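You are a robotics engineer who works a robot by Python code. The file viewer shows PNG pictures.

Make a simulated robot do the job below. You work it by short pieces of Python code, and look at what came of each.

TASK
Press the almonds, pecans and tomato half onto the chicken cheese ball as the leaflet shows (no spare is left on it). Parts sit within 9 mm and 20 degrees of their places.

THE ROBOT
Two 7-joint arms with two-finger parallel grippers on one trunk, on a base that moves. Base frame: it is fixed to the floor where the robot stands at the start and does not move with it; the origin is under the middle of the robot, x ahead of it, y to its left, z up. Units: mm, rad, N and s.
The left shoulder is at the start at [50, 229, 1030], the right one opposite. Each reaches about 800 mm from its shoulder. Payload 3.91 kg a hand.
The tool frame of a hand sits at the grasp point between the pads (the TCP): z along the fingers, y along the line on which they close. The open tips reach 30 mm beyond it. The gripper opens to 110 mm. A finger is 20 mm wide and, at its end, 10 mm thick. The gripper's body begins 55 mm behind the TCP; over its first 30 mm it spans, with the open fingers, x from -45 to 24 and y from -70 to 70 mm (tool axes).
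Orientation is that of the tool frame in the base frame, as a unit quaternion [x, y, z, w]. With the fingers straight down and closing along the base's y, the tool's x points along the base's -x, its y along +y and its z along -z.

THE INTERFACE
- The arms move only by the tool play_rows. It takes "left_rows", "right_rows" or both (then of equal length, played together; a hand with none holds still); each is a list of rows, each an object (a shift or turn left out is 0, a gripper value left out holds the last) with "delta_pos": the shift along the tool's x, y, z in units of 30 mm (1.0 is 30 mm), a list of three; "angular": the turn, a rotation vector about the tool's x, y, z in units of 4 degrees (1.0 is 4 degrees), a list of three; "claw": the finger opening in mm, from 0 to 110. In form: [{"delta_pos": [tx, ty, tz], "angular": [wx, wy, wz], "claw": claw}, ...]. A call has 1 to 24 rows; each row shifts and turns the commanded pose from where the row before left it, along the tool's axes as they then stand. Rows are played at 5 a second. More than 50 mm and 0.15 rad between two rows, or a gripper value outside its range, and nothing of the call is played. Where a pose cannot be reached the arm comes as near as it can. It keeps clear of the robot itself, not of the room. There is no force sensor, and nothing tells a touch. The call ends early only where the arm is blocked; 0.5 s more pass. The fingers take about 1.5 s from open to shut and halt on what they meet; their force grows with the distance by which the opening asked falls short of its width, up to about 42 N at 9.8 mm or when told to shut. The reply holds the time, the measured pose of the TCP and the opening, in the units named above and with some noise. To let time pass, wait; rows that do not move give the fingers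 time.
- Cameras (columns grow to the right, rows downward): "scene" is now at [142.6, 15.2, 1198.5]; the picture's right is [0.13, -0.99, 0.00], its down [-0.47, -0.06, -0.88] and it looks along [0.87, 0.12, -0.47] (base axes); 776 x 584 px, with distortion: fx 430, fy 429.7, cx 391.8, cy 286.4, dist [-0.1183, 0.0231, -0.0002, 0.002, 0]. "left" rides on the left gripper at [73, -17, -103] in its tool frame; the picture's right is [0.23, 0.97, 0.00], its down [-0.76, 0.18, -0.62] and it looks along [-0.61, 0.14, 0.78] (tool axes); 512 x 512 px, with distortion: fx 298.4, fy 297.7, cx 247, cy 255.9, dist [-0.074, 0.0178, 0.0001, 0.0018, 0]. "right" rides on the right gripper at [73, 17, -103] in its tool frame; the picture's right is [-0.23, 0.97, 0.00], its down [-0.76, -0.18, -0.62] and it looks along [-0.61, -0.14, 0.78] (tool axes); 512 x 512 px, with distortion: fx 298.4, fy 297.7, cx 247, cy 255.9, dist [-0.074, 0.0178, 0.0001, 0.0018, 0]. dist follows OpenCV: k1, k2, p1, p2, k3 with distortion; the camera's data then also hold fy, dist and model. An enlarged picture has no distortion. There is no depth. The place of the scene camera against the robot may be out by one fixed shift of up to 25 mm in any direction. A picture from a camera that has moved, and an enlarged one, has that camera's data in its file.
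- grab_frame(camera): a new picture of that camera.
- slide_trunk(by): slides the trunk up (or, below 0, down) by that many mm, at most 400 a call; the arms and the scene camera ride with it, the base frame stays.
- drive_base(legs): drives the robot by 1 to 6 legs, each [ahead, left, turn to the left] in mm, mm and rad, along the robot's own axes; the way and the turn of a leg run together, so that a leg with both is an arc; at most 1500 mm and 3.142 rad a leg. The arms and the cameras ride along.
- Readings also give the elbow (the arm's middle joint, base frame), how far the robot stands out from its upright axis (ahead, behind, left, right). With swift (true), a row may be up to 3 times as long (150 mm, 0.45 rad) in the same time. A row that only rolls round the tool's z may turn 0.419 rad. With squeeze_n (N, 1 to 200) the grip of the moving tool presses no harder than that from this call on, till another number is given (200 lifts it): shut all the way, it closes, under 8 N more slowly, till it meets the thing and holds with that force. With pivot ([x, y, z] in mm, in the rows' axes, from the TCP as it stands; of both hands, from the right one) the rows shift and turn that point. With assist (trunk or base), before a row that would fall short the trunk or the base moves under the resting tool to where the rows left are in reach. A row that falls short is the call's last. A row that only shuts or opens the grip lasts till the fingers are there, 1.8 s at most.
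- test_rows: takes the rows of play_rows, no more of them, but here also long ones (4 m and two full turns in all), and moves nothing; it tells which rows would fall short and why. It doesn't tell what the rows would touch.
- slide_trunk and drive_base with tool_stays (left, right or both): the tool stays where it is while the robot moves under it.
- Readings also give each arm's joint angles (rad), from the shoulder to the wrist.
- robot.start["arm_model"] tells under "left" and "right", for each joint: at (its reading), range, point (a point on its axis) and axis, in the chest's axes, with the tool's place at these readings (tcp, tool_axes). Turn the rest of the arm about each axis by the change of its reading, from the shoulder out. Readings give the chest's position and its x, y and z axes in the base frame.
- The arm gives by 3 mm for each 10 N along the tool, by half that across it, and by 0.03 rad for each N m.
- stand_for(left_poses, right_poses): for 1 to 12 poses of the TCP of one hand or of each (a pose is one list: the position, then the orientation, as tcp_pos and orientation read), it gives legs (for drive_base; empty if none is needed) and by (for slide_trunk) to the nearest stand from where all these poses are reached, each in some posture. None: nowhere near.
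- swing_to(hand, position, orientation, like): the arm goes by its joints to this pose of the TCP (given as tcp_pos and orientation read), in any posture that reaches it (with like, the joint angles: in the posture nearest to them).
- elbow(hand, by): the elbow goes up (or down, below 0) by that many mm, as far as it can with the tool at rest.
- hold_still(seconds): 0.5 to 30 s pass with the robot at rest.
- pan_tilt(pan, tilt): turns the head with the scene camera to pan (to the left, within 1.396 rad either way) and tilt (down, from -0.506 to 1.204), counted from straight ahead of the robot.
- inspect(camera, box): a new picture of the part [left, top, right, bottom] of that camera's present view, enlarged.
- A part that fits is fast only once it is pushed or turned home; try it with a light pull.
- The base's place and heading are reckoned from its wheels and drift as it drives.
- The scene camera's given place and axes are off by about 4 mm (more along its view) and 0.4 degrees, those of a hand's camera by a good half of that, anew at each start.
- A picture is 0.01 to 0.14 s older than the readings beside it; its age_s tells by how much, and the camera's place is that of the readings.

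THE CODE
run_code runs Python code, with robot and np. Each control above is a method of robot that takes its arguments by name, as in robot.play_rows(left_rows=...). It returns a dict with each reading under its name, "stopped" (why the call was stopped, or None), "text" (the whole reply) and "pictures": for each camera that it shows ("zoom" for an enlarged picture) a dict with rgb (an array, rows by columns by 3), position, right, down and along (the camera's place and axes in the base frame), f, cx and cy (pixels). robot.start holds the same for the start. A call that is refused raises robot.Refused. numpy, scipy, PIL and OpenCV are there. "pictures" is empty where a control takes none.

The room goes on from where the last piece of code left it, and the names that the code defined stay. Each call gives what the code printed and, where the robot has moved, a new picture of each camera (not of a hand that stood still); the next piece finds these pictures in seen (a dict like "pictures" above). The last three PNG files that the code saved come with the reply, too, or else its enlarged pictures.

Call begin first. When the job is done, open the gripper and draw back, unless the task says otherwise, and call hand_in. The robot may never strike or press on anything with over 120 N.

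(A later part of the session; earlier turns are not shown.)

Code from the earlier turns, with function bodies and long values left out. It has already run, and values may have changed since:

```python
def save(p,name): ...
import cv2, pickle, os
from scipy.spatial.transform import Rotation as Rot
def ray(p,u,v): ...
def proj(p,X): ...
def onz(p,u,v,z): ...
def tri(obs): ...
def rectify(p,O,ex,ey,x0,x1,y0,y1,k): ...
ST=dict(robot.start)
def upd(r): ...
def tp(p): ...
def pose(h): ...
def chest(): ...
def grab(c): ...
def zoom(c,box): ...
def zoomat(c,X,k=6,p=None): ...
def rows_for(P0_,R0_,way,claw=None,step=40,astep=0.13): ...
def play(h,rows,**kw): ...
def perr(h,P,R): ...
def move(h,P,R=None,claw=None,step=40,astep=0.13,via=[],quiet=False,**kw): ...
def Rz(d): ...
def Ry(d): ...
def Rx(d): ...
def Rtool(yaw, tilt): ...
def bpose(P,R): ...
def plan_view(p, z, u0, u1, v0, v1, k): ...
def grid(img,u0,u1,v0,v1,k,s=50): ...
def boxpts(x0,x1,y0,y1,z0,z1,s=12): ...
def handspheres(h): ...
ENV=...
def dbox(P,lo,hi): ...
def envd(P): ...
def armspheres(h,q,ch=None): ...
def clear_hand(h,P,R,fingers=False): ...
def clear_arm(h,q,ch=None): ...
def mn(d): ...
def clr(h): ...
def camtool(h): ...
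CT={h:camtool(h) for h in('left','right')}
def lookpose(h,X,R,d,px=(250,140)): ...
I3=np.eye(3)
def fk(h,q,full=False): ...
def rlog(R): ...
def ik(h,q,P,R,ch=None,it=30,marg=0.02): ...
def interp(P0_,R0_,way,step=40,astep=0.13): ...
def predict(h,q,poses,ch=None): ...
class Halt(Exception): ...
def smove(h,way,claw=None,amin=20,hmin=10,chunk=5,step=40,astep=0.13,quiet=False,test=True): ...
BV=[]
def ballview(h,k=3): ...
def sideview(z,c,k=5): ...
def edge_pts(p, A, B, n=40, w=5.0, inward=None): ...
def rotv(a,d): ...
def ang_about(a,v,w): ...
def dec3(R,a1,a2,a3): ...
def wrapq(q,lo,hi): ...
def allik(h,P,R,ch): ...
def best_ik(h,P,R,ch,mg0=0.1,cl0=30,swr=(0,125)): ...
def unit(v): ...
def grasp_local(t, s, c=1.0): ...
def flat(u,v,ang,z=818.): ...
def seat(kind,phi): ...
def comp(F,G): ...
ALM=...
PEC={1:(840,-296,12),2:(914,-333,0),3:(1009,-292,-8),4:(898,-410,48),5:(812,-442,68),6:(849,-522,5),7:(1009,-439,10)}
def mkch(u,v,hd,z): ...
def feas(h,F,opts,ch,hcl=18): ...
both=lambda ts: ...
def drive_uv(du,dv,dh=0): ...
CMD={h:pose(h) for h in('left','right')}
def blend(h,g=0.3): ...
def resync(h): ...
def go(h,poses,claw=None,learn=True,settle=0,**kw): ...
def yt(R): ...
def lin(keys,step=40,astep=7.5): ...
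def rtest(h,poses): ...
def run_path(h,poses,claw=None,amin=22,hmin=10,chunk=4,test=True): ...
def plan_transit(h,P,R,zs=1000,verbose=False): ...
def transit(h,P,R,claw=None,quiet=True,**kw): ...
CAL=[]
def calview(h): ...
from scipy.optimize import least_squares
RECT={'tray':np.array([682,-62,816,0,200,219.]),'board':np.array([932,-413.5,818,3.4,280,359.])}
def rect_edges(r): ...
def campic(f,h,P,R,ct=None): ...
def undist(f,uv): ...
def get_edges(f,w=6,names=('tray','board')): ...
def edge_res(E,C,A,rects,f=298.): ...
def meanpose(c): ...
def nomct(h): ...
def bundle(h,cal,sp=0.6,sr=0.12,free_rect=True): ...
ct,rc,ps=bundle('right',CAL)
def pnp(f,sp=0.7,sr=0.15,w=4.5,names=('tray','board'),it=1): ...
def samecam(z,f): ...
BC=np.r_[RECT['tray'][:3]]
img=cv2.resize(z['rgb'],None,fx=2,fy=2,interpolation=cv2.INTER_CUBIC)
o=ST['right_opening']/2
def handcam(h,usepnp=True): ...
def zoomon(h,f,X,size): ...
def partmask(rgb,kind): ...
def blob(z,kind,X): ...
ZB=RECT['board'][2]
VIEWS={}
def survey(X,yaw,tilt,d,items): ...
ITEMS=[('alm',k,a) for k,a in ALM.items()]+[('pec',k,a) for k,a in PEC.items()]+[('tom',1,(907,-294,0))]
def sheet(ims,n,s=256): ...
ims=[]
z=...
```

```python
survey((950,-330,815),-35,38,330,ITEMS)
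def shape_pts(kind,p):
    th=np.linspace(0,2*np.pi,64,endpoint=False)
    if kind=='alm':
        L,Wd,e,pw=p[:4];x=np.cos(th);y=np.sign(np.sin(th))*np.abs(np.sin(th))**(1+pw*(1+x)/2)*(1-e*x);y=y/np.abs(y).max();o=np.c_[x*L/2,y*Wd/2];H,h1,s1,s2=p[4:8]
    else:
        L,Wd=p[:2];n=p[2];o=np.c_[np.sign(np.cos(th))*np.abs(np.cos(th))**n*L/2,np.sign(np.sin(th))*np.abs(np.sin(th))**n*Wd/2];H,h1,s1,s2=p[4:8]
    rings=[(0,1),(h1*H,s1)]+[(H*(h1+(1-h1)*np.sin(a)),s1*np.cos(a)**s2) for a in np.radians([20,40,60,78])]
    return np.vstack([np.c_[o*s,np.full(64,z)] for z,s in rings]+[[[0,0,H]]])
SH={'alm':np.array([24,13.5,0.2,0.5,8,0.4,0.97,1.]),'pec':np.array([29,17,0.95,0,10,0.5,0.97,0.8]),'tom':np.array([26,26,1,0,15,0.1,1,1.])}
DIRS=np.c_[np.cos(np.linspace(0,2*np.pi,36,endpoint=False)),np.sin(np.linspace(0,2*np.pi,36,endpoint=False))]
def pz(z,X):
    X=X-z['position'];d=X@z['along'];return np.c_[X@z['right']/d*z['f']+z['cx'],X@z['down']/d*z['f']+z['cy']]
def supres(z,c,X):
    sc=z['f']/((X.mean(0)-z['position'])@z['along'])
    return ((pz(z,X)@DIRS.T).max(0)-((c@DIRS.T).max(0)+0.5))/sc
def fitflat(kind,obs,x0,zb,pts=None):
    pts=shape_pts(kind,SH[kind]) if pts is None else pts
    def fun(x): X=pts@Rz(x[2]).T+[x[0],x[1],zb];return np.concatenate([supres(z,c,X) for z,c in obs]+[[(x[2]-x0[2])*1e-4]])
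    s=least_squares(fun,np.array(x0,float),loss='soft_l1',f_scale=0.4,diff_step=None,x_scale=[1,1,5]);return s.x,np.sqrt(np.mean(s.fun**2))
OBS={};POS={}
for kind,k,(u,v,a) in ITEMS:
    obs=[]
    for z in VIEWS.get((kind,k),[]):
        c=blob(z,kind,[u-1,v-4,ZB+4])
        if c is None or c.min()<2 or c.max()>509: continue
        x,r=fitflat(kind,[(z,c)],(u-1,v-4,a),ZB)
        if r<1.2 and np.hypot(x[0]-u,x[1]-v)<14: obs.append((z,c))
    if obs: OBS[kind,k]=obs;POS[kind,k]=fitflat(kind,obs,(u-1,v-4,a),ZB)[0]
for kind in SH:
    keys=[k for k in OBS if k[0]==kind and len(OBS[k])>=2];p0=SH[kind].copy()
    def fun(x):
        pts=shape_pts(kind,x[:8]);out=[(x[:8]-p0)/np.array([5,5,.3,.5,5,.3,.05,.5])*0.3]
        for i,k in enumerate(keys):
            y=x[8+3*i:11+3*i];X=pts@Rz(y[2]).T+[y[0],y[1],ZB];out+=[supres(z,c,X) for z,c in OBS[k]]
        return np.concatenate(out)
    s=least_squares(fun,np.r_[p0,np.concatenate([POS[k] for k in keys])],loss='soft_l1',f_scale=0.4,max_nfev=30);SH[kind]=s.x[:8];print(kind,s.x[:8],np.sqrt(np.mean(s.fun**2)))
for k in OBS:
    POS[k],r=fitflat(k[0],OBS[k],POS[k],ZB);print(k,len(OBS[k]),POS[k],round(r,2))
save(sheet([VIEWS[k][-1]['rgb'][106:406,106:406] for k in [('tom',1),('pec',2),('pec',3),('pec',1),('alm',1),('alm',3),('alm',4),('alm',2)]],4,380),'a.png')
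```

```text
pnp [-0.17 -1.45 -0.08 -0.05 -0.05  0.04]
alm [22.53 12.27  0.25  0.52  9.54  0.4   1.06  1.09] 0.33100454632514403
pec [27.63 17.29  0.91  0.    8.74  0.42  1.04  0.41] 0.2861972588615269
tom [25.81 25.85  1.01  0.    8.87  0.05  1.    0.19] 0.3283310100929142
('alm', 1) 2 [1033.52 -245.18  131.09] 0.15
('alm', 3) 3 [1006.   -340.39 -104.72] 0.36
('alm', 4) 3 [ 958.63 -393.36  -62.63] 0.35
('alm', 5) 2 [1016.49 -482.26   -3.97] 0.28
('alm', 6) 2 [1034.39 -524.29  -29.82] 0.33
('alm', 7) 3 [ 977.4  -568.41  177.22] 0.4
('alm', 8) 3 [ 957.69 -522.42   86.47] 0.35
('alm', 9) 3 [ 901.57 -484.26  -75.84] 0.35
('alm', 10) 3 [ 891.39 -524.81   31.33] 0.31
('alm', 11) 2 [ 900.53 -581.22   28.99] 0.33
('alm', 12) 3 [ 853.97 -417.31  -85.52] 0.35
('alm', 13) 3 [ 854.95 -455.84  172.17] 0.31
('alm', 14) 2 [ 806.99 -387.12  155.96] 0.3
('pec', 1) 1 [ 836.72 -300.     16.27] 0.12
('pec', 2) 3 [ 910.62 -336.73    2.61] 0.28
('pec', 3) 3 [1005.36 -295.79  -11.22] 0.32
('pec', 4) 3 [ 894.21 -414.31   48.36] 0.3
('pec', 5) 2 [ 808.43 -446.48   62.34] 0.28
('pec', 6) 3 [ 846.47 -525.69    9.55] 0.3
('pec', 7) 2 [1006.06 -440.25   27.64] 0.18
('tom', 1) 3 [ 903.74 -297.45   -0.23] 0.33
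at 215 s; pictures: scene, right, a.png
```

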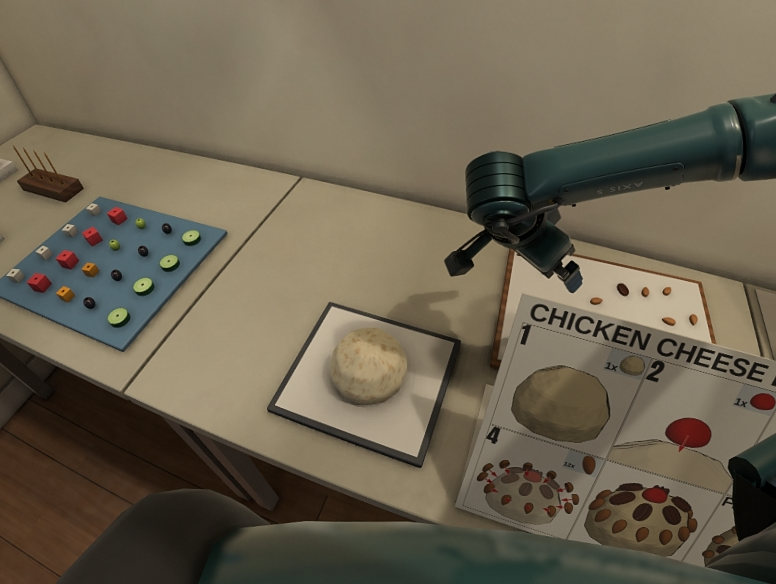

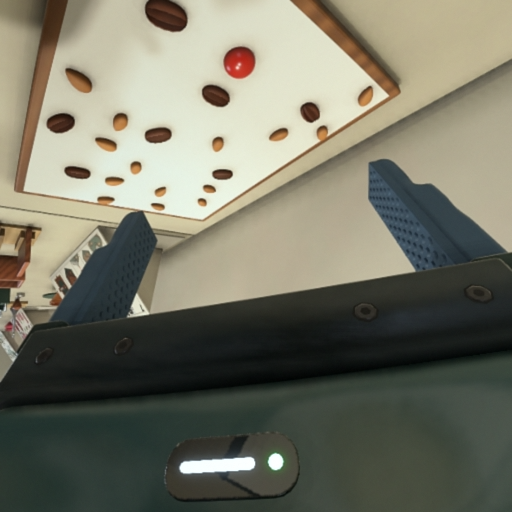

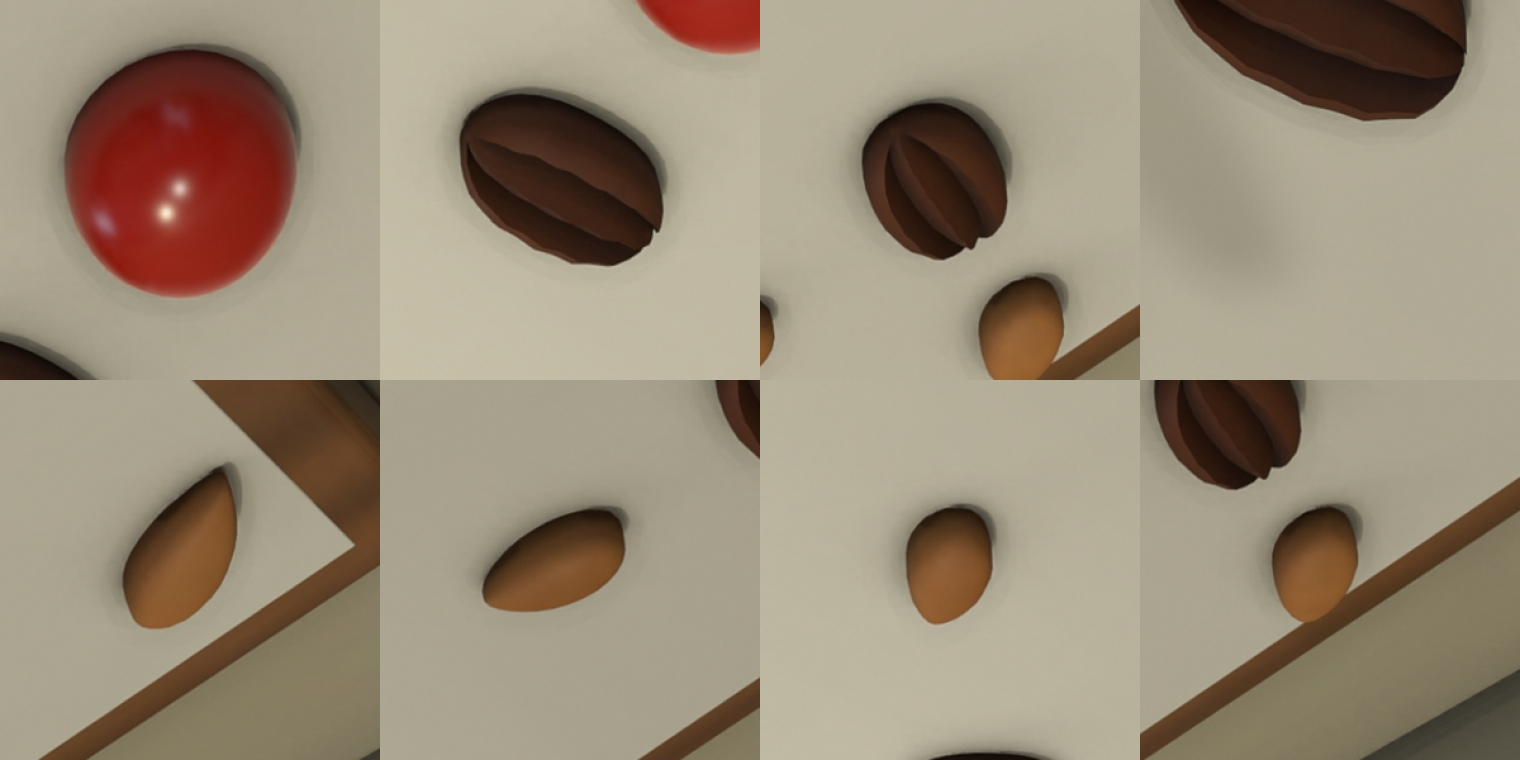

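```python
SH['tom']=np.array([26,26,1,0,15,0.1,1,1.]);PTS={k:shape_pts(k,SH[k]) for k in SH}
BYAW=RECT['tray'][3];BC=RECT['tray'][:3]+[-0.2,0,0];ENV['ball']=BC+[0,0,17]
def seat(kind,phi):
    r,z,sl={'alm':(52.2,40.3,65.5),'pec':(33,65.6,34),'tom':(0,76,0)}[kind]
    return BC+Rz(phi+BYAW)@np.array([r,0,z]),Rz(phi+BYAW)@Ry(sl)
def part_frame(key,flip=False):
    u,v,a=POS[key];return flat(u,v,a+(180 if flip else 0),ZS.get(key,ZB))
ZS={}
def grip(kind,t,s,c=1.5):
    P,R=grasp_local(t,s,c);return P+[-2.0 if kind=='alm' else 0,0,0],R
ch=chest()
for ang in(90,-90):
  for t in(0,10,-10):
    F=flat(*POS['tom',1][:2],ang,ZB);o=best_ik('right',*comp(F,grip('tom',t,1)),ch)
    print(ang,t,None if o is None else (o[1].max().round(2),o[2].max().round(),o[3].min(),o[3].max()))
for ph in(0,90,180,-90):
    o=best_ik('right',*comp(seat('tom',ph),grip('tom',0,1)),ch);print(ph,None if o is None else (o[1].max().round(2),o[2].max().round(),o[3].min(),o[3].max()))
def overlay(z,Fs,fing=None,k=2):
    img=cv2.resize(z['rgb'],None,fx=k,fy=k,interpolation=cv2.INTER_CUBIC)
    for kind,F,col in Fs:
        X=PTS[kind]@F[1].T+F[0];hull=cv2.convexHull(((proj(z,X)*k+(k-1)/2)*16).astype(np.int32));cv2.polylines(img,[hull],True,col,1,cv2.LINE_AA,4)
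    return img
key=('tom',1);F=flat(*POS[key][:2],90,ZB);G=grip('tom',0,1);P,R=comp(F,G)
transit('right',P+[0,0,30],R,claw=38,quiet=False);go('right',[CMD['right']],settle=1)
f=handcam('right');print(f['dx']);z=zoomon('right',f,F[0],90);save(overlay(z,[('tom',F,(0,255,0))]),'a.png')
```

```text
90 0 (np.float64(0.94), np.float64(96.0), np.float64(48.00000000000001), np.float64(84.0))
90 10 (np.float64(1.07), np.float64(94.0), np.float64(48.00000000000001), np.float64(84.0))
90 -10 (np.float64(0.79), np.float64(95.0), np.float64(48.00000000000001), np.float64(84.0))
-90 0 (np.float64(0.94), np.float64(96.0), np.float64(48.00000000000001), np.float64(84.0))
-90 10 (np.float64(0.79), np.float64(95.0), np.float64(48.00000000000001), np.float64(84.0))
-90 -10 (np.float64(1.07), np.float64(94.0), np.float64(48.00000000000001), np.float64(84.0))
0 (np.float64(0.76), np.float64(100.0), np.float64(48.00000000000001), np.float64(90.0))
90 (np.float64(0.76), np.float64(100.0), np.float64(48.00000000000001), np.float64(90.0))
180 (np.float64(0.76), np.float64(100.0), np.float64(48.00000000000001), np.float64(90.0))
-90 (np.float64(0.76), np.float64(100.0), np.float64(48.00000000000001), np.float64(90.0))
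at [ 904.3  -297.54  876.62] [-90.  -0.] q [1.272, 1.028, -1.836, 1.276, -1.569, 1.028, -0.6] minarm 91.1
[ 0.06  0.3  -0.09  0.04 -0.01 -0.  ]
at 219 s; pictures: scene, right, a.png
```

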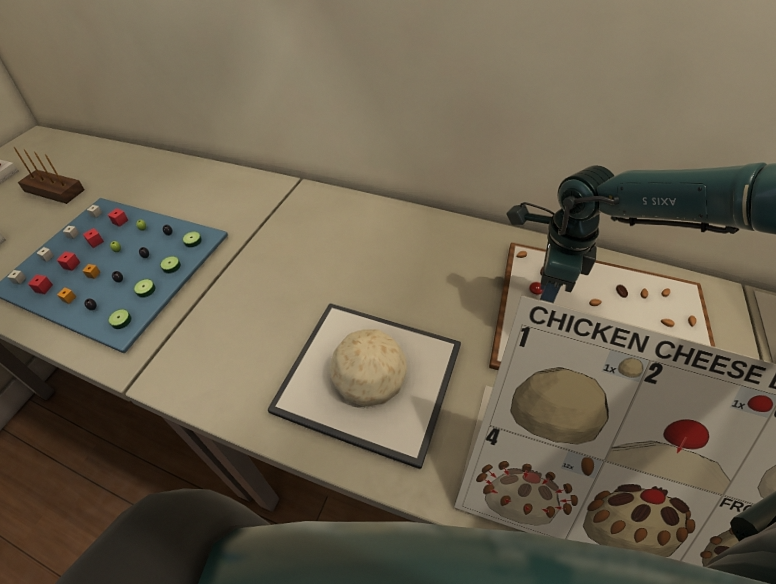

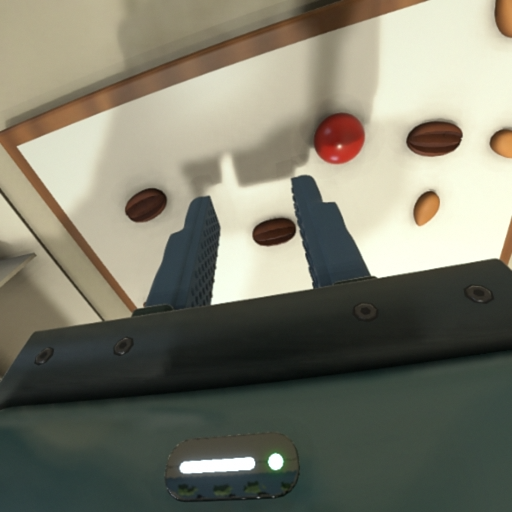

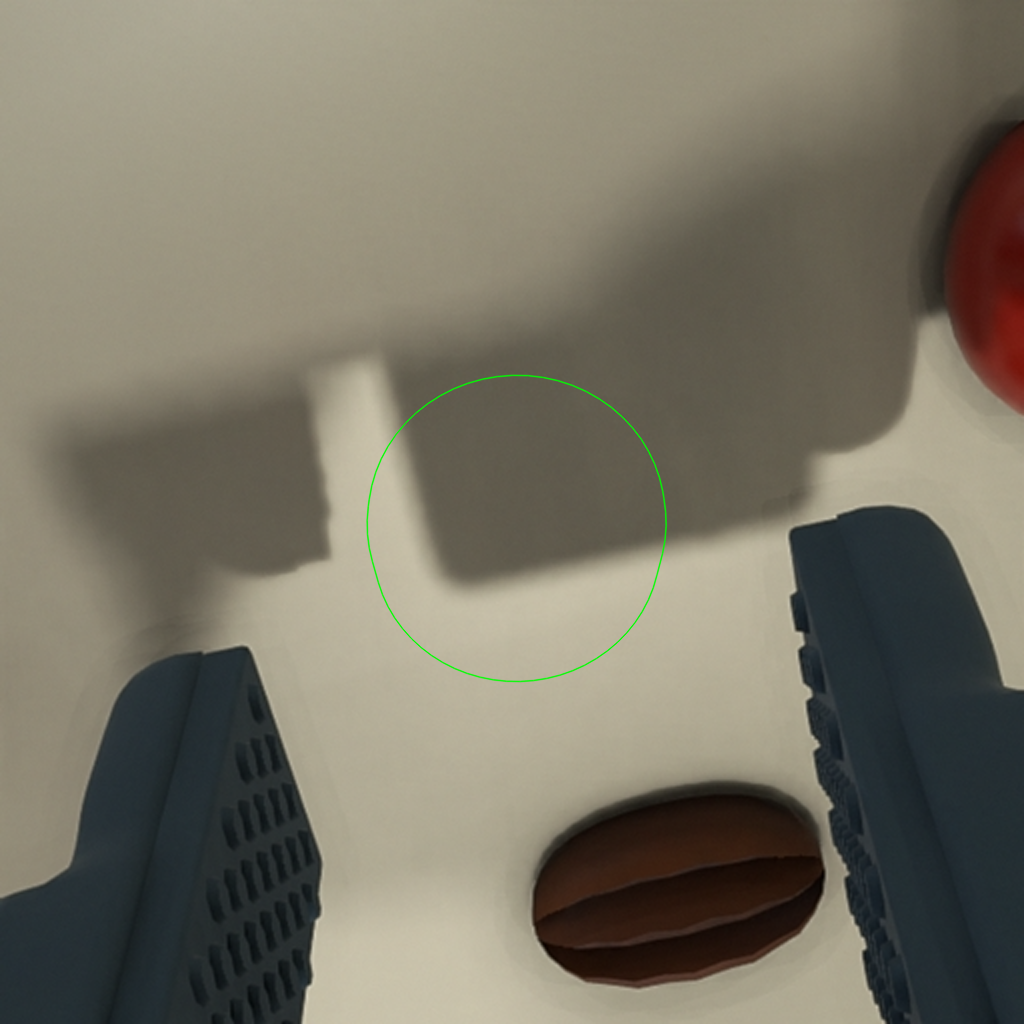

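```python
def redc(f):
    m=partmask(f['rgb'],'tom');a=f['rgb'].astype(int);m&=((a[...,0]>70)&(a[...,0]>2.2*a[...,1])).astype(np.uint8)
    n,l,st,ce=cv2.connectedComponentsWithStats(m)
    return [(onz(f,*ce[i],ZB+5).round(1),st[i,4]) for i in range(1,n) if st[i,4]>60 and 750<onz(f,*ce[i],ZB+5)[0]<1100]
for i,c in enumerate(CAL): print('cal',i,redc(c['cam']))
for z in VIEWS['tom',1]: print('survey',redc(z))
print('now',redc(f))
for i in range(3):
    upd(robot.hold_still(seconds=1));f=handcam('right');print(ST['time_s'],redc(f))
img=plan_view(f,ZB+3,780,1060,-400,-220,3.5);save(grid(img,780,1060,-400,-220,3.5),'a.png')
print(ST['text'])
```

```text
cal 0 [(array([ 903.5, -297.6,  819.8]), np.int32(656))]
cal 1 [(array([ 904.3, -298.3,  819.8]), np.int32(646))]
cal 2 [(array([ 904.4, -297.7,  819.8]), np.int32(662))]
cal 3 [(array([ 903.5, -297.4,  819.8]), np.int32(790))]
cal 4 []
cal 5 []
cal 6 []
cal 7 []
cal 8 [(array([ 901.4, -296.1,  819.8]), np.int32(186))]
cal 9 []
cal 10 []
cal 11 []
cal 12 [(array([ 902.7, -294.6,  819.8]), np.int32(354))]
cal 13 [(array([ 902.5, -299.5,  819.8]), np.int32(312))]
cal 14 [(array([ 902.6, -296. ,  819.8]), np.int32(712))]
cal 15 [(array([ 904.4, -298.8,  819.8]), np.int32(738))]
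survey [(array([ 904. , -297.8,  819.8]), np.int32(23552))]
survey [(array([ 903.8, -298.6,  819.8]), np.int32(15016))]
survey [(array([ 902.1, -295.8,  819.8]), np.int32(23704))]
now [(array([ 954.8, -284.1,  819.8]), np.int32(1718))]
219.9 [(array([ 954.7, -284.1,  819.8]), np.int32(1710))]
220.9 [(array([ 954.6, -284. ,  819.8]), np.int32(1719))]
221.9 [(array([ 954.7, -284.1,  819.8]), np.int32(1711))]
time_s: 221.9
left_tcp_pos: [280.0, 276.9, 1146.4]
left_orientation: [0.523, 0.847, -0.049, 0.078]
left_opening: 109.8
left_joint angles: [1.553, 1.269, -1.358, 2.103, 1.845, -1.688, -1.26]
left_elbow: [-20.7, 235.4, 1279.0]
right_tcp_pos: [953.3, 1.2, 877.3]
right_orientation: [0.586, 0.81, 0.0, -0.001]
right_opening: 37.6
right_joint angles: [1.272, 1.03, -1.836, 1.278, -1.571, 1.026, -0.6]
right_elbow: [864.1, -240.9, 1222.9]
trunk travel left (down, up): [-499.0, 4.0]
robot x, y, heading: [338.4, -171.2, 1.023]
stands out: [556.0, 295.0, 584.0, 548.0]
chest position: [336.5, -173.0, 1278.9]
chest axes: [[0.5212, 0.8534, 0.0], [-0.8534, 0.5212, 0.0], [0.0, 0.0, 1.0]]
head pan, tilt: [-0.349, 0.85]
at 222 s; pictures: scene, a.png
```

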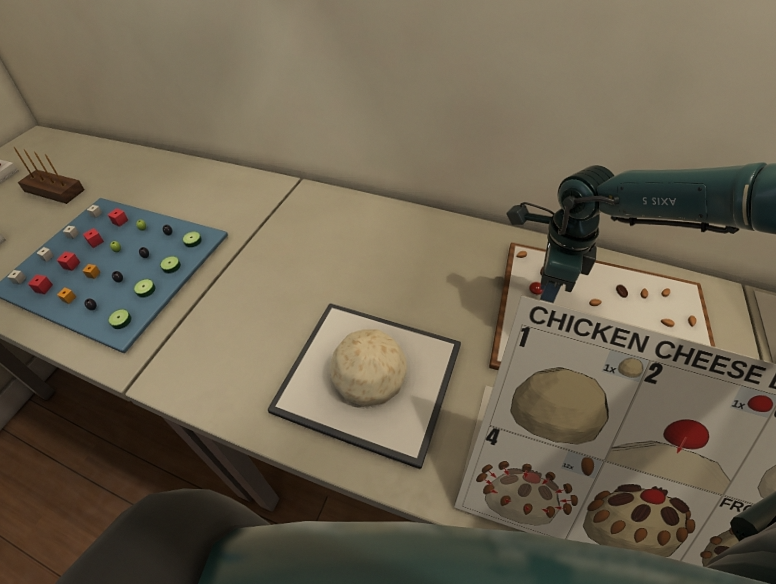

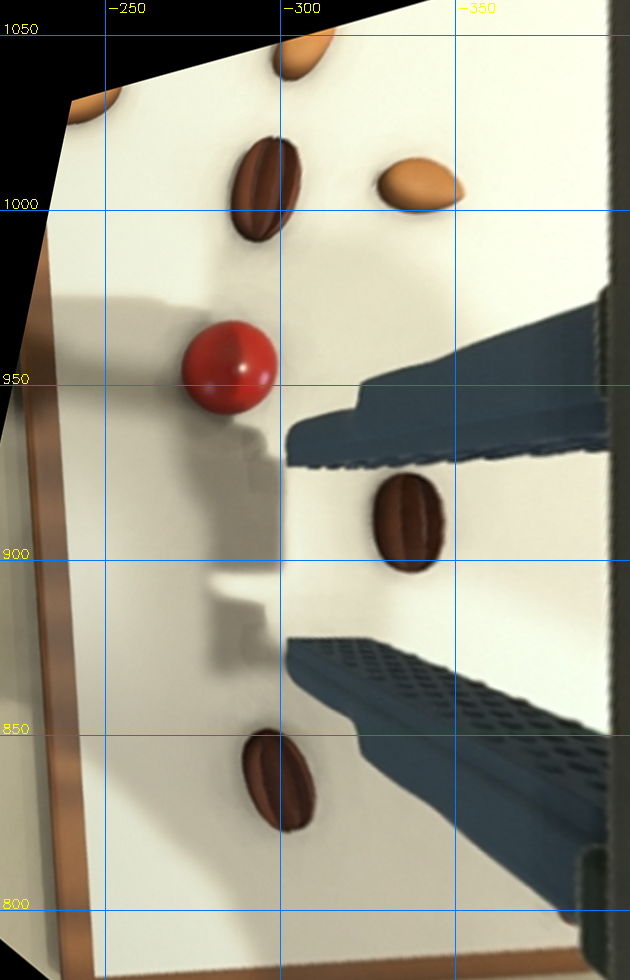

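```python
WID={'alm':13.2,'pec':17.5,'tom':26}
def finger_pts(op):
    a=boxpts(-10,10,op/2,op/2+10,0,30,3);b=boxpts(-11,11,op/2,op/2+15,-30,0,5);a=np.vstack([a,b]);return np.vstack([a,a*[1,-1,1]])
from scipy.spatial import cKDTree
PLACED={}
def nb_clear(P,R,op,skip=None,sweep=None):
    X=[PTS[k[0]]@part_frame(k)[1].T+part_frame(k)[0] for k in POS if k!=skip]+[PTS[k[0]]@F[1].T+F[0] for k,F in PLACED.items() if k!=skip]
    T=cKDTree(np.vstack(X));Fp=finger_pts(op)@R.T+P
    if sweep is not None: Fp=np.vstack([Fp+np.array(sweep)*s for s in(0,0.25,0.5,1)])
    return float(T.query(Fp)[0].min())
def refit(h,key,f=None,size=80):
    f=f or handcam(h);X=part_frame(key)[0]+[0,0,4];z=zoomon(h,f,X,size);c=blob(z,key[0],X)
    if c is None: return z,None,9
    x,r=fitflat(key[0],[(z,c)],POS[key],ZS.get(key,ZB),PTS[key[0]]);return z,x,r
POS[key]=np.array([954.7,-284.1,0]);z,x,r=refit('right',key);print(x,r);POS[key][:2]=x[:2]
for ang in(90,60,45,120,135):
    F=flat(*POS[key][:2],ang,ZB);P,R=comp(F,G);o=best_ik('right',P,R,chest());print(ang,nb_clear(P,R,36,key),None if o is None else o[1].max())
F=flat(*POS[key][:2],120,ZB);P,R=comp(F,G)
run_path('right',lin([(CMD['right'][0],*yt(CMD['right'][1])),(P+[0,0,30],*yt(R))],step=15,astep=5),claw=36);go('right',[CMD['right']],settle=1)
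f=handcam('right');z,x,r=refit('right',key,f);print(f['dx'],x,r);save(overlay(z,[('tom',F,(0,255,0))],k=1),'a.png')
```

```text
[ 955.24 -285.79    6.53] 0.13666232303158052
90 7.967558777266186 0.8064204456771964
60 7.087510648662474 0.8064204456771964
45 9.538517353995779 0.8064204456771964
120 12.44627050985593 0.8064204456771964
135 19.36412696757988 0.8064204456771964
[ 0.24 -0.   -0.37  0.04 -0.08 -0.18] [ 954.94 -285.6     1.79] 0.11399316858997056
at 224 s; pictures: scene, right, a.png
```

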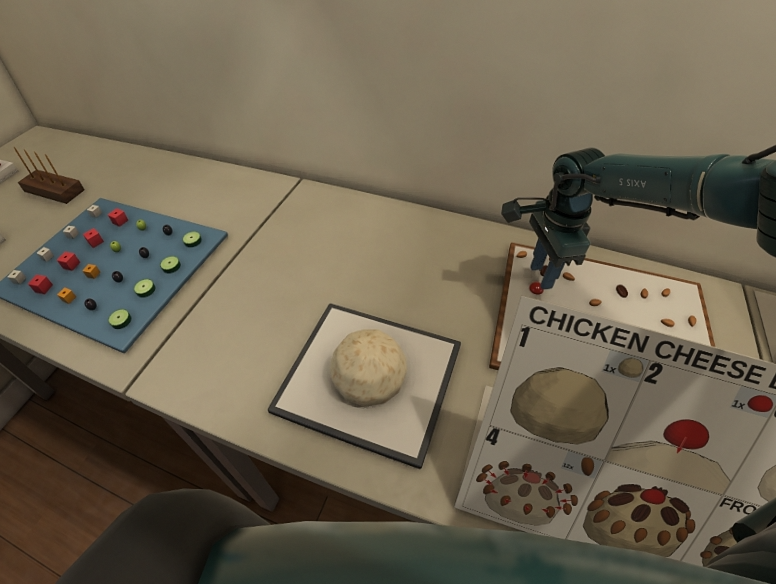

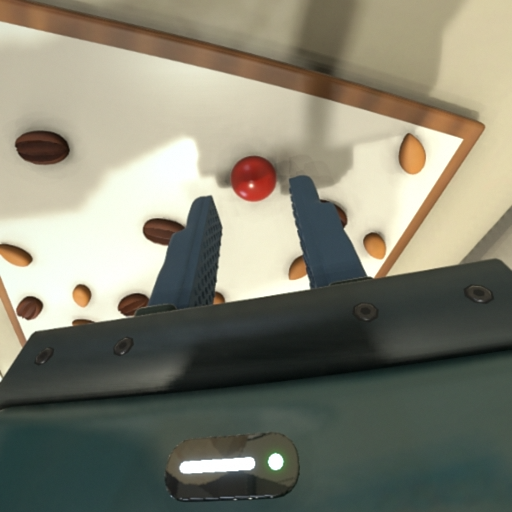

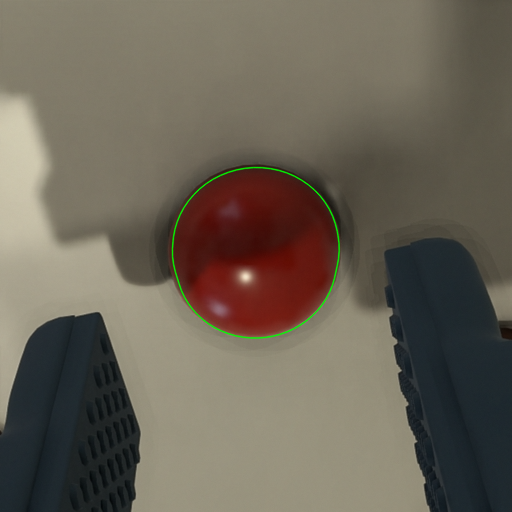

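```python
def truepose(h,f):
    c,M=CT[h];R=np.stack([f['right'],f['down'],f['along']],1)@M.T;return f['position']-R@c,R
def tip(P,R): return P+30*R[:,2]
def offs(h,f): return tip(*CMD[h])-tip(*truepose(h,f))   # add to a true target to get the command
def line(h,P,step=10,claw=None,learn=False,settle=1,R=None,**kw):
    P0_,R0_=CMD[h];return go(h,interp(P0_,R0_,[(P,R0_ if R is None else R)],step,0.06),claw,learn=learn,settle=settle,**kw)
def claw(h,w,n=None,wait=2):
    kw={} if n is None else dict(squeeze_n=n)
    r=play(h,[{'claw':float(w)}]+[{} for _ in range(wait)],**kw)
    if r['stopped']: resync(h);raise Halt(r['stopped'])
    return ST[h+'_opening']
def inv(F): return -F[1].T@F[0],F[1].T
def handzoom(h,size=70):
    f=campic(grab(h),h,np.zeros(3),I3);return zoomon(h,f,np.array([0,0,28.]),size)
POS[key][:2]=x[:2];F=flat(*POS[key][:2],120,ZB);P,R=comp(F,G);o=offs('right',f);print(o)
print(line('right',P+o+[0,0,6],8));print(line('right',P+o,3))
f=handcam('right');print('true tip',tip(*truepose('right',f)),'goal',tip(P,R))
z1=handzoom('right')
print(claw('right',0,15))
z2=handzoom('right')
print(line('right',P+o+[0,0,25],6),ST['right_opening'])
z3=handzoom('right')
save(np.hstack([overlay(z,[('tom',inv(G),(0,255,0))],k=1) for z in(z1,z2,z3)]),'a.png')
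```

```text
[ 0.22 -0.05  0.7 ]
(array([ 0.8 ,  0.03, -0.04]), array([ 0.05,  0.  , -0.11]))
(array([ 0.07,  0.06, -0.54]), array([-0.01, -0.25, -0.36]))
true tip [ 954.95 -285.92  816.64] goal [ 954.94 -285.6   816.33]
24.4
(array([-0.52, -2.37, -0.84]), array([-0.01, -0.25, -0.36])) 24.4
at 229 s; pictures: scene, right, a.png
```

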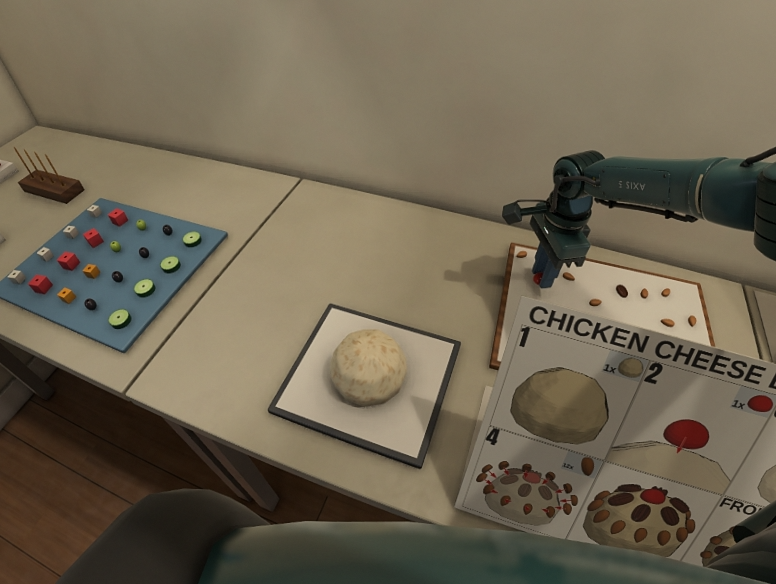

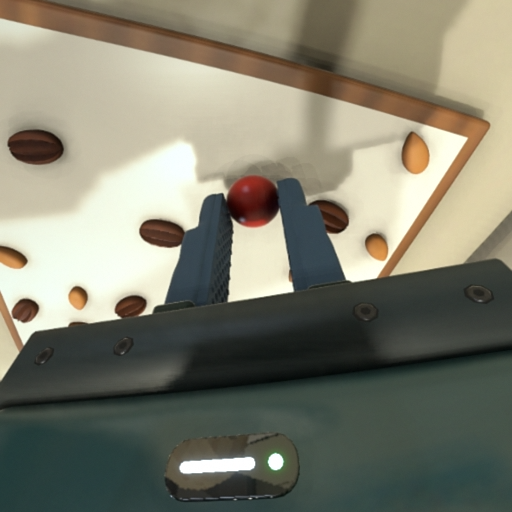

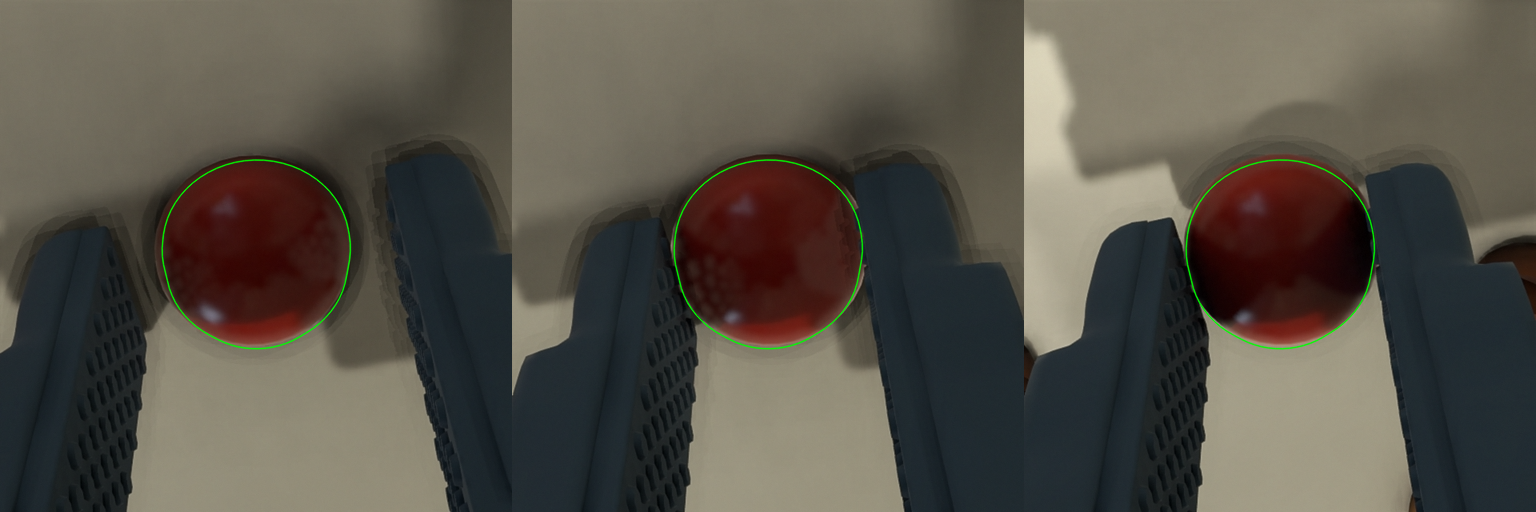

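```python
del POS[key]
S=seat('tom',120);P,R=comp(S,G);n=S[1][:,2]
transit('right',P+n*40,R,quiet=False)
line('right',P+n*8,8,learn=True);go('right',[CMD['right']],settle=1)
f=handcam('right');o=offs('right',f);print(f['dx'],o);ims=[]
ims.append(overlay(zoomon('right',f,S[0],110),[('tom',S,(0,255,0))],k=1))
for d in(3,1,0,-1,-2,-3,-4):
    line('right',P+o+n*d,3,settle=2);f=handcam('right');tp_=tip(*truepose('right',f))
    print(d,'true',(tp_-tip(P,R))@S[1],'meas',(tip(*pose('right'))-tip(P,R))@S[1],ST['right_opening'])
    if d in(0,-4): ims.append(overlay(handzoom('right'),[('tom',inv(G),(0,255,0))],k=1))
save(np.hstack(ims),'a.png')
```

```text
at [685.23 -65.62 959.79] [-59.  -0.] q [1.408, 0.552, -1.763, 1.681, -1.74, 1.312, -0.237] minarm 73.0
[-0.6   0.15 -0.82  0.01  0.01  0.08] [0.72 0.14 0.65]
3 true [ 0.45 -0.2   3.63] meas [ 0.61 -0.84  2.83] 24.4
1 true [ 1.33 -0.41  1.97] meas [ 1.8  -0.99  2.23] 24.4
0 true [ 0.36 -0.1   0.89] meas [ 0.07 -0.38  0.63] 24.4
-1 true [ 0.23 -0.28 -0.01] meas [-0.49 -1.4   0.43] 24.4
-2 true [ 0.22 -0.28 -0.05] meas [-0.49 -1.4   0.43] 24.4
-3 true [ 0.22 -0.27 -0.05] meas [-0.49 -1.4   0.43] 24.4
-4 true [ 0.24 -0.25 -0.08] meas [-0.5  -1.54  0.43] 24.4
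at 240 s; pictures: scene, right, a.png
```

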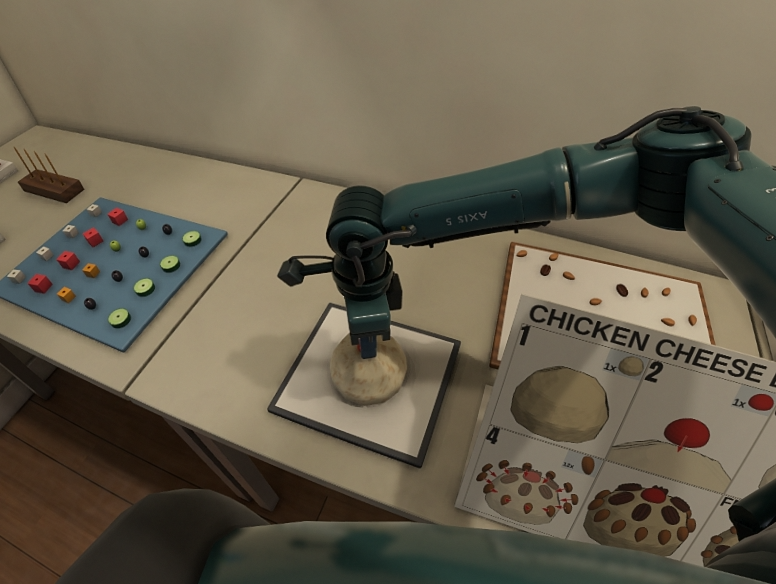

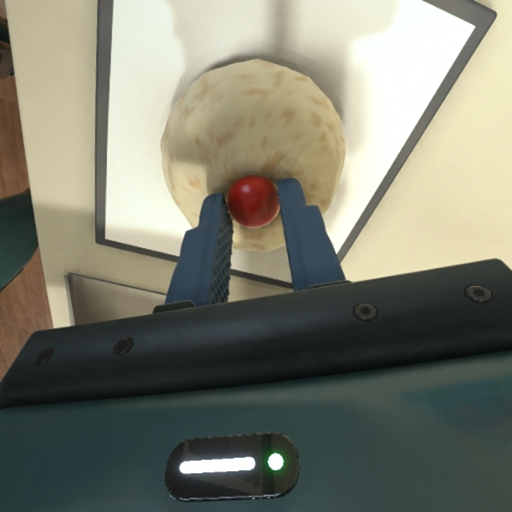

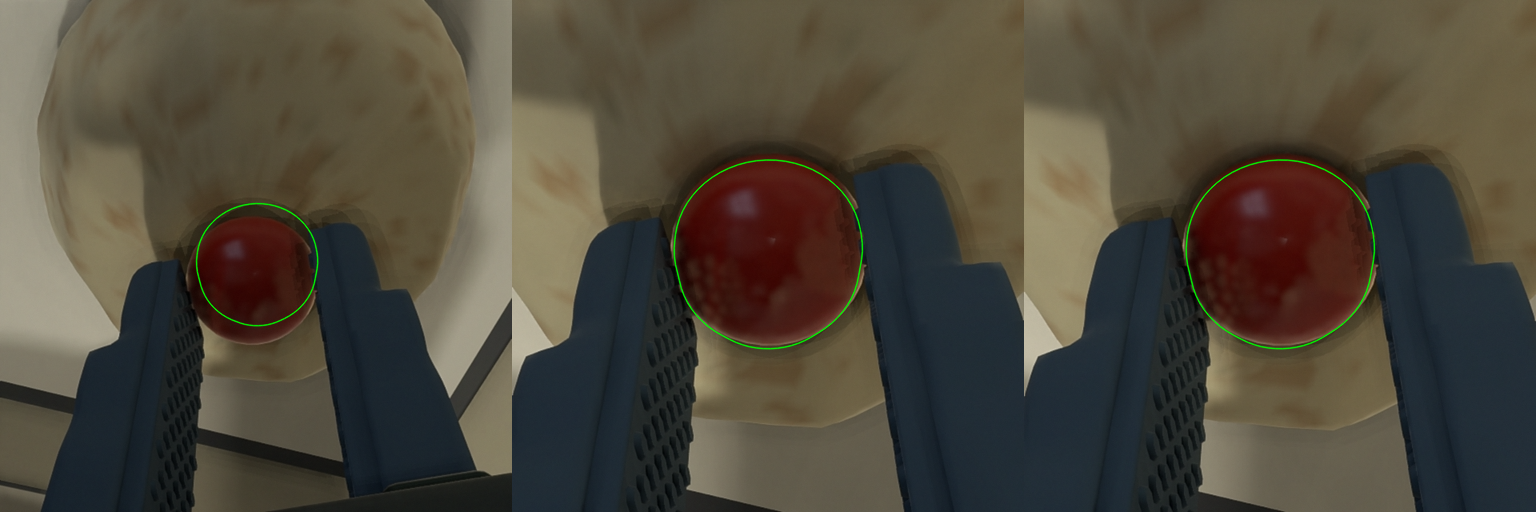

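```python
line('right',P+o+n*-1,2,settle=2)
print(claw('right',0,1.5,wait=5))
ims=[]
for d in(1,3,6):
    line('right',P+o+n*d,1,settle=2);f=handcam('right');tp_=tip(*truepose('right',f))
    print(d,'true',(tp_-tip(P,R))@S[1],ST['right_opening'])
    ims.append(overlay(zoomon('right',f,S[0],70),[('tom',S,(0,255,0)),('tom',comp(truepose('right',f),inv(G)),(255,255,0))],k=1))
save(np.hstack(ims),'a.png')
```

```text
25.2
1 true [ 0.09 -0.44  1.56] 25.2
3 true [ 0.23 -0.6   4.37] 25.2
6 true [ 0.07 -0.62  6.62] 25.2
at 245 s; pictures: scene, right, a.png
```

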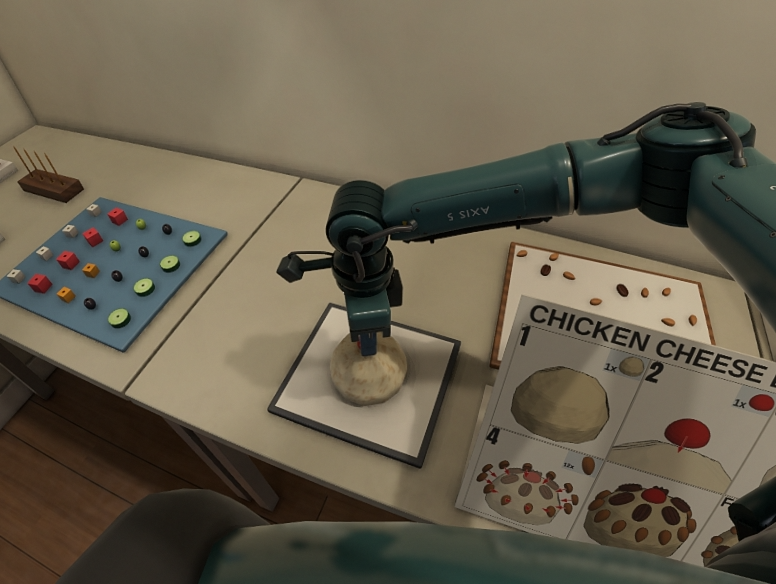

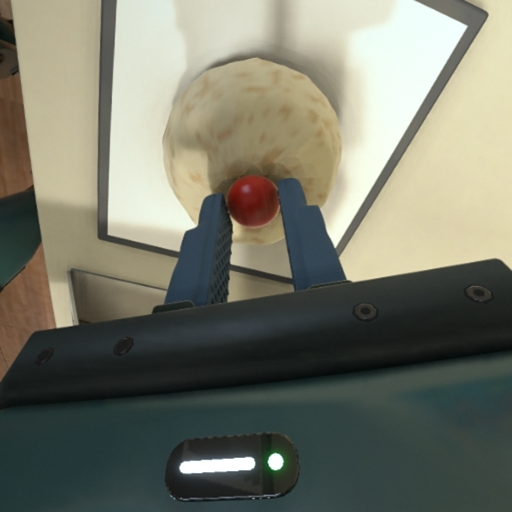

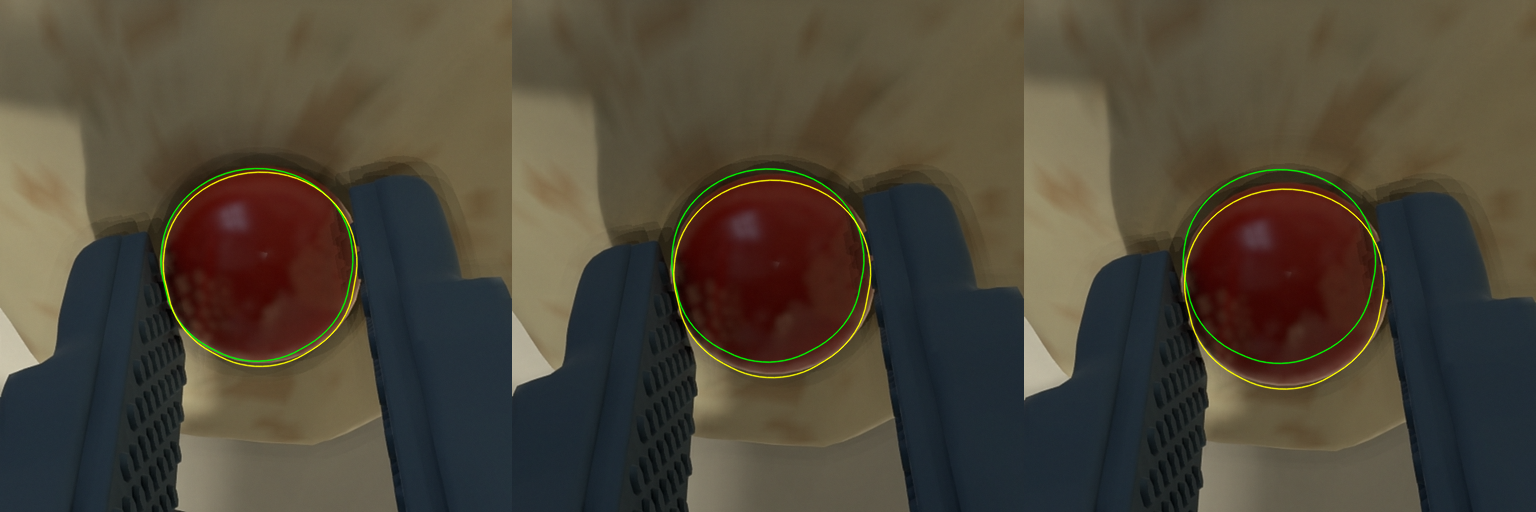

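```python
line('right',P+o+n*0,2,settle=1)
print(claw('right',0,28,wait=4))
ims=[]
for d in(-2,-4,-5.5,-7,-8.5):
    line('right',P+o+n*d,2,settle=5);f=handcam('right');tp_=tip(*truepose('right',f))
    print(d,'true',(tp_-tip(P,R))@S[1],ST['right_opening'])
    if d in(-2,-5.5,-8.5): ims.append(overlay(zoomon('right',f,S[0],70),[('tom',S,(0,255,0)),('tom',comp(truepose('right',f),inv(G)),(255,255,0))],k=1))
line('right',P+o+n*-1.5,2,settle=2);f=handcam('right');print('eased',(tip(*truepose('right',f))-tip(P,R))@S[1])
save(np.hstack(ims),'a.png')
```

```text
24.2
-2 true [ 0.11 -0.82 -0.06] 24.2
-4 true [ 0.19 -0.85 -0.09] 24.2
-5.5 true [ 0.21 -0.88 -0.11] 24.2
-7 true [ 0.26 -0.95 -0.09] 24.2
-8.5 true [ 0.31 -0.83 -0.24] 24.2
eased [ 0.34 -0.84 -0.07]
at 254 s; pictures: scene, right, a.png
```

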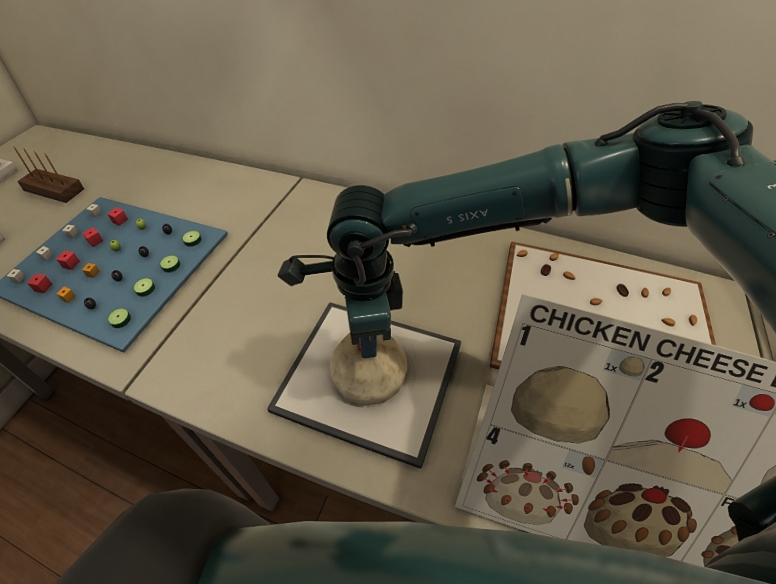

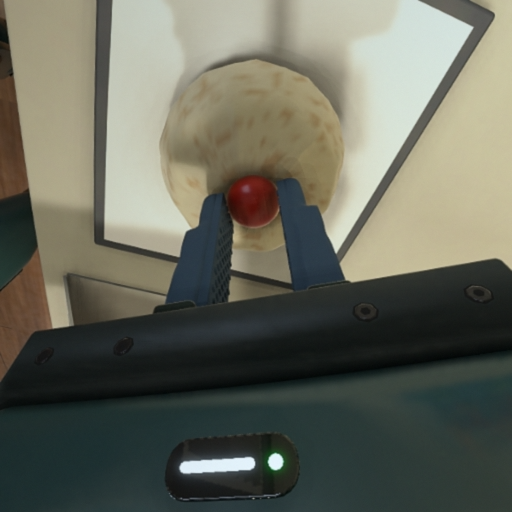

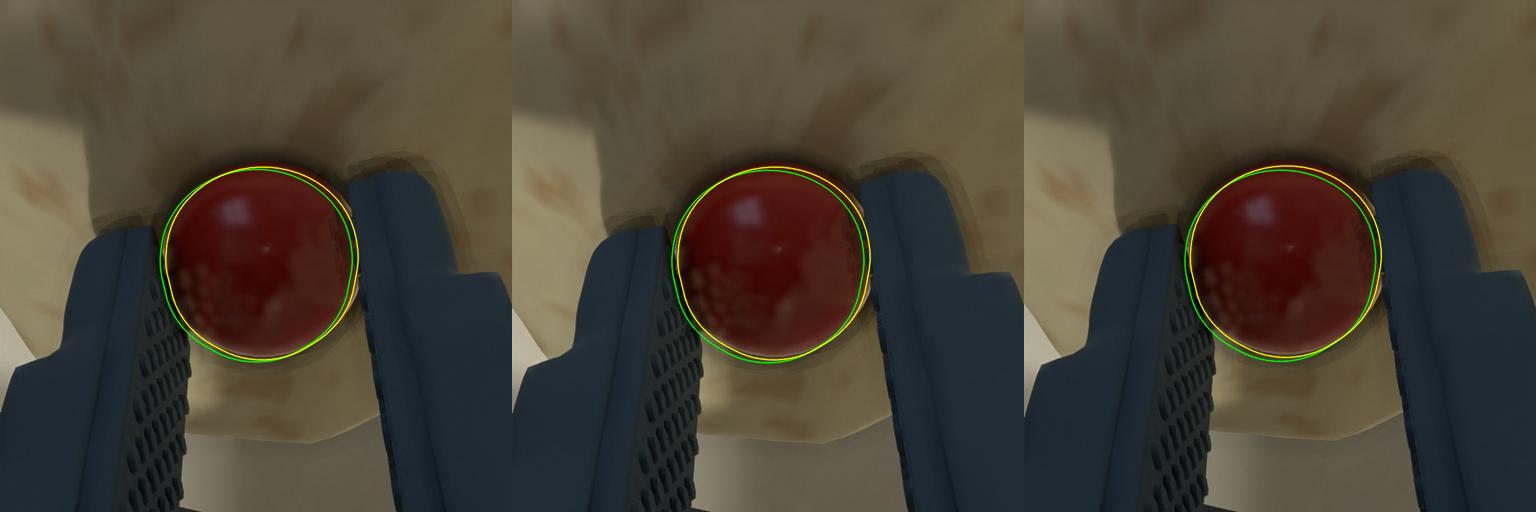

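```python
print(claw('right',0,1,wait=5))
ims=[]
for d in(-1,-0.5,0,0.5,1,2,4):
    line('right',P+o+n*d,1,settle=2);f=handcam('right');tp_=tip(*truepose('right',f))
    print(d,'true',(tp_-tip(P,R))@S[1],ST['right_opening'])
    if d in(0,2,4): ims.append(overlay(zoomon('right',f,S[0],70),[('tom',S,(0,255,0)),('tom',comp(truepose('right',f),inv(G)),(255,255,0))],k=1))
save(np.hstack(ims),'a.png')
```

```text
25.0
-1 true [ 0.19 -0.86 -0.03] 25.0
-0.5 true [-1.32 -0.58 -0.01] 25.1
0 true [-1.31 -0.63  0.02] 25.1
0.5 true [-0.12 -0.67  1.14] 25.1
1 true [-0.32 -0.68  1.03] 25.1
2 true [-0.26 -0.59  2.04] 25.1
4 true [-0.26 -0.51  4.05] 25.1
at 261 s; pictures: scene, right, a.png
```

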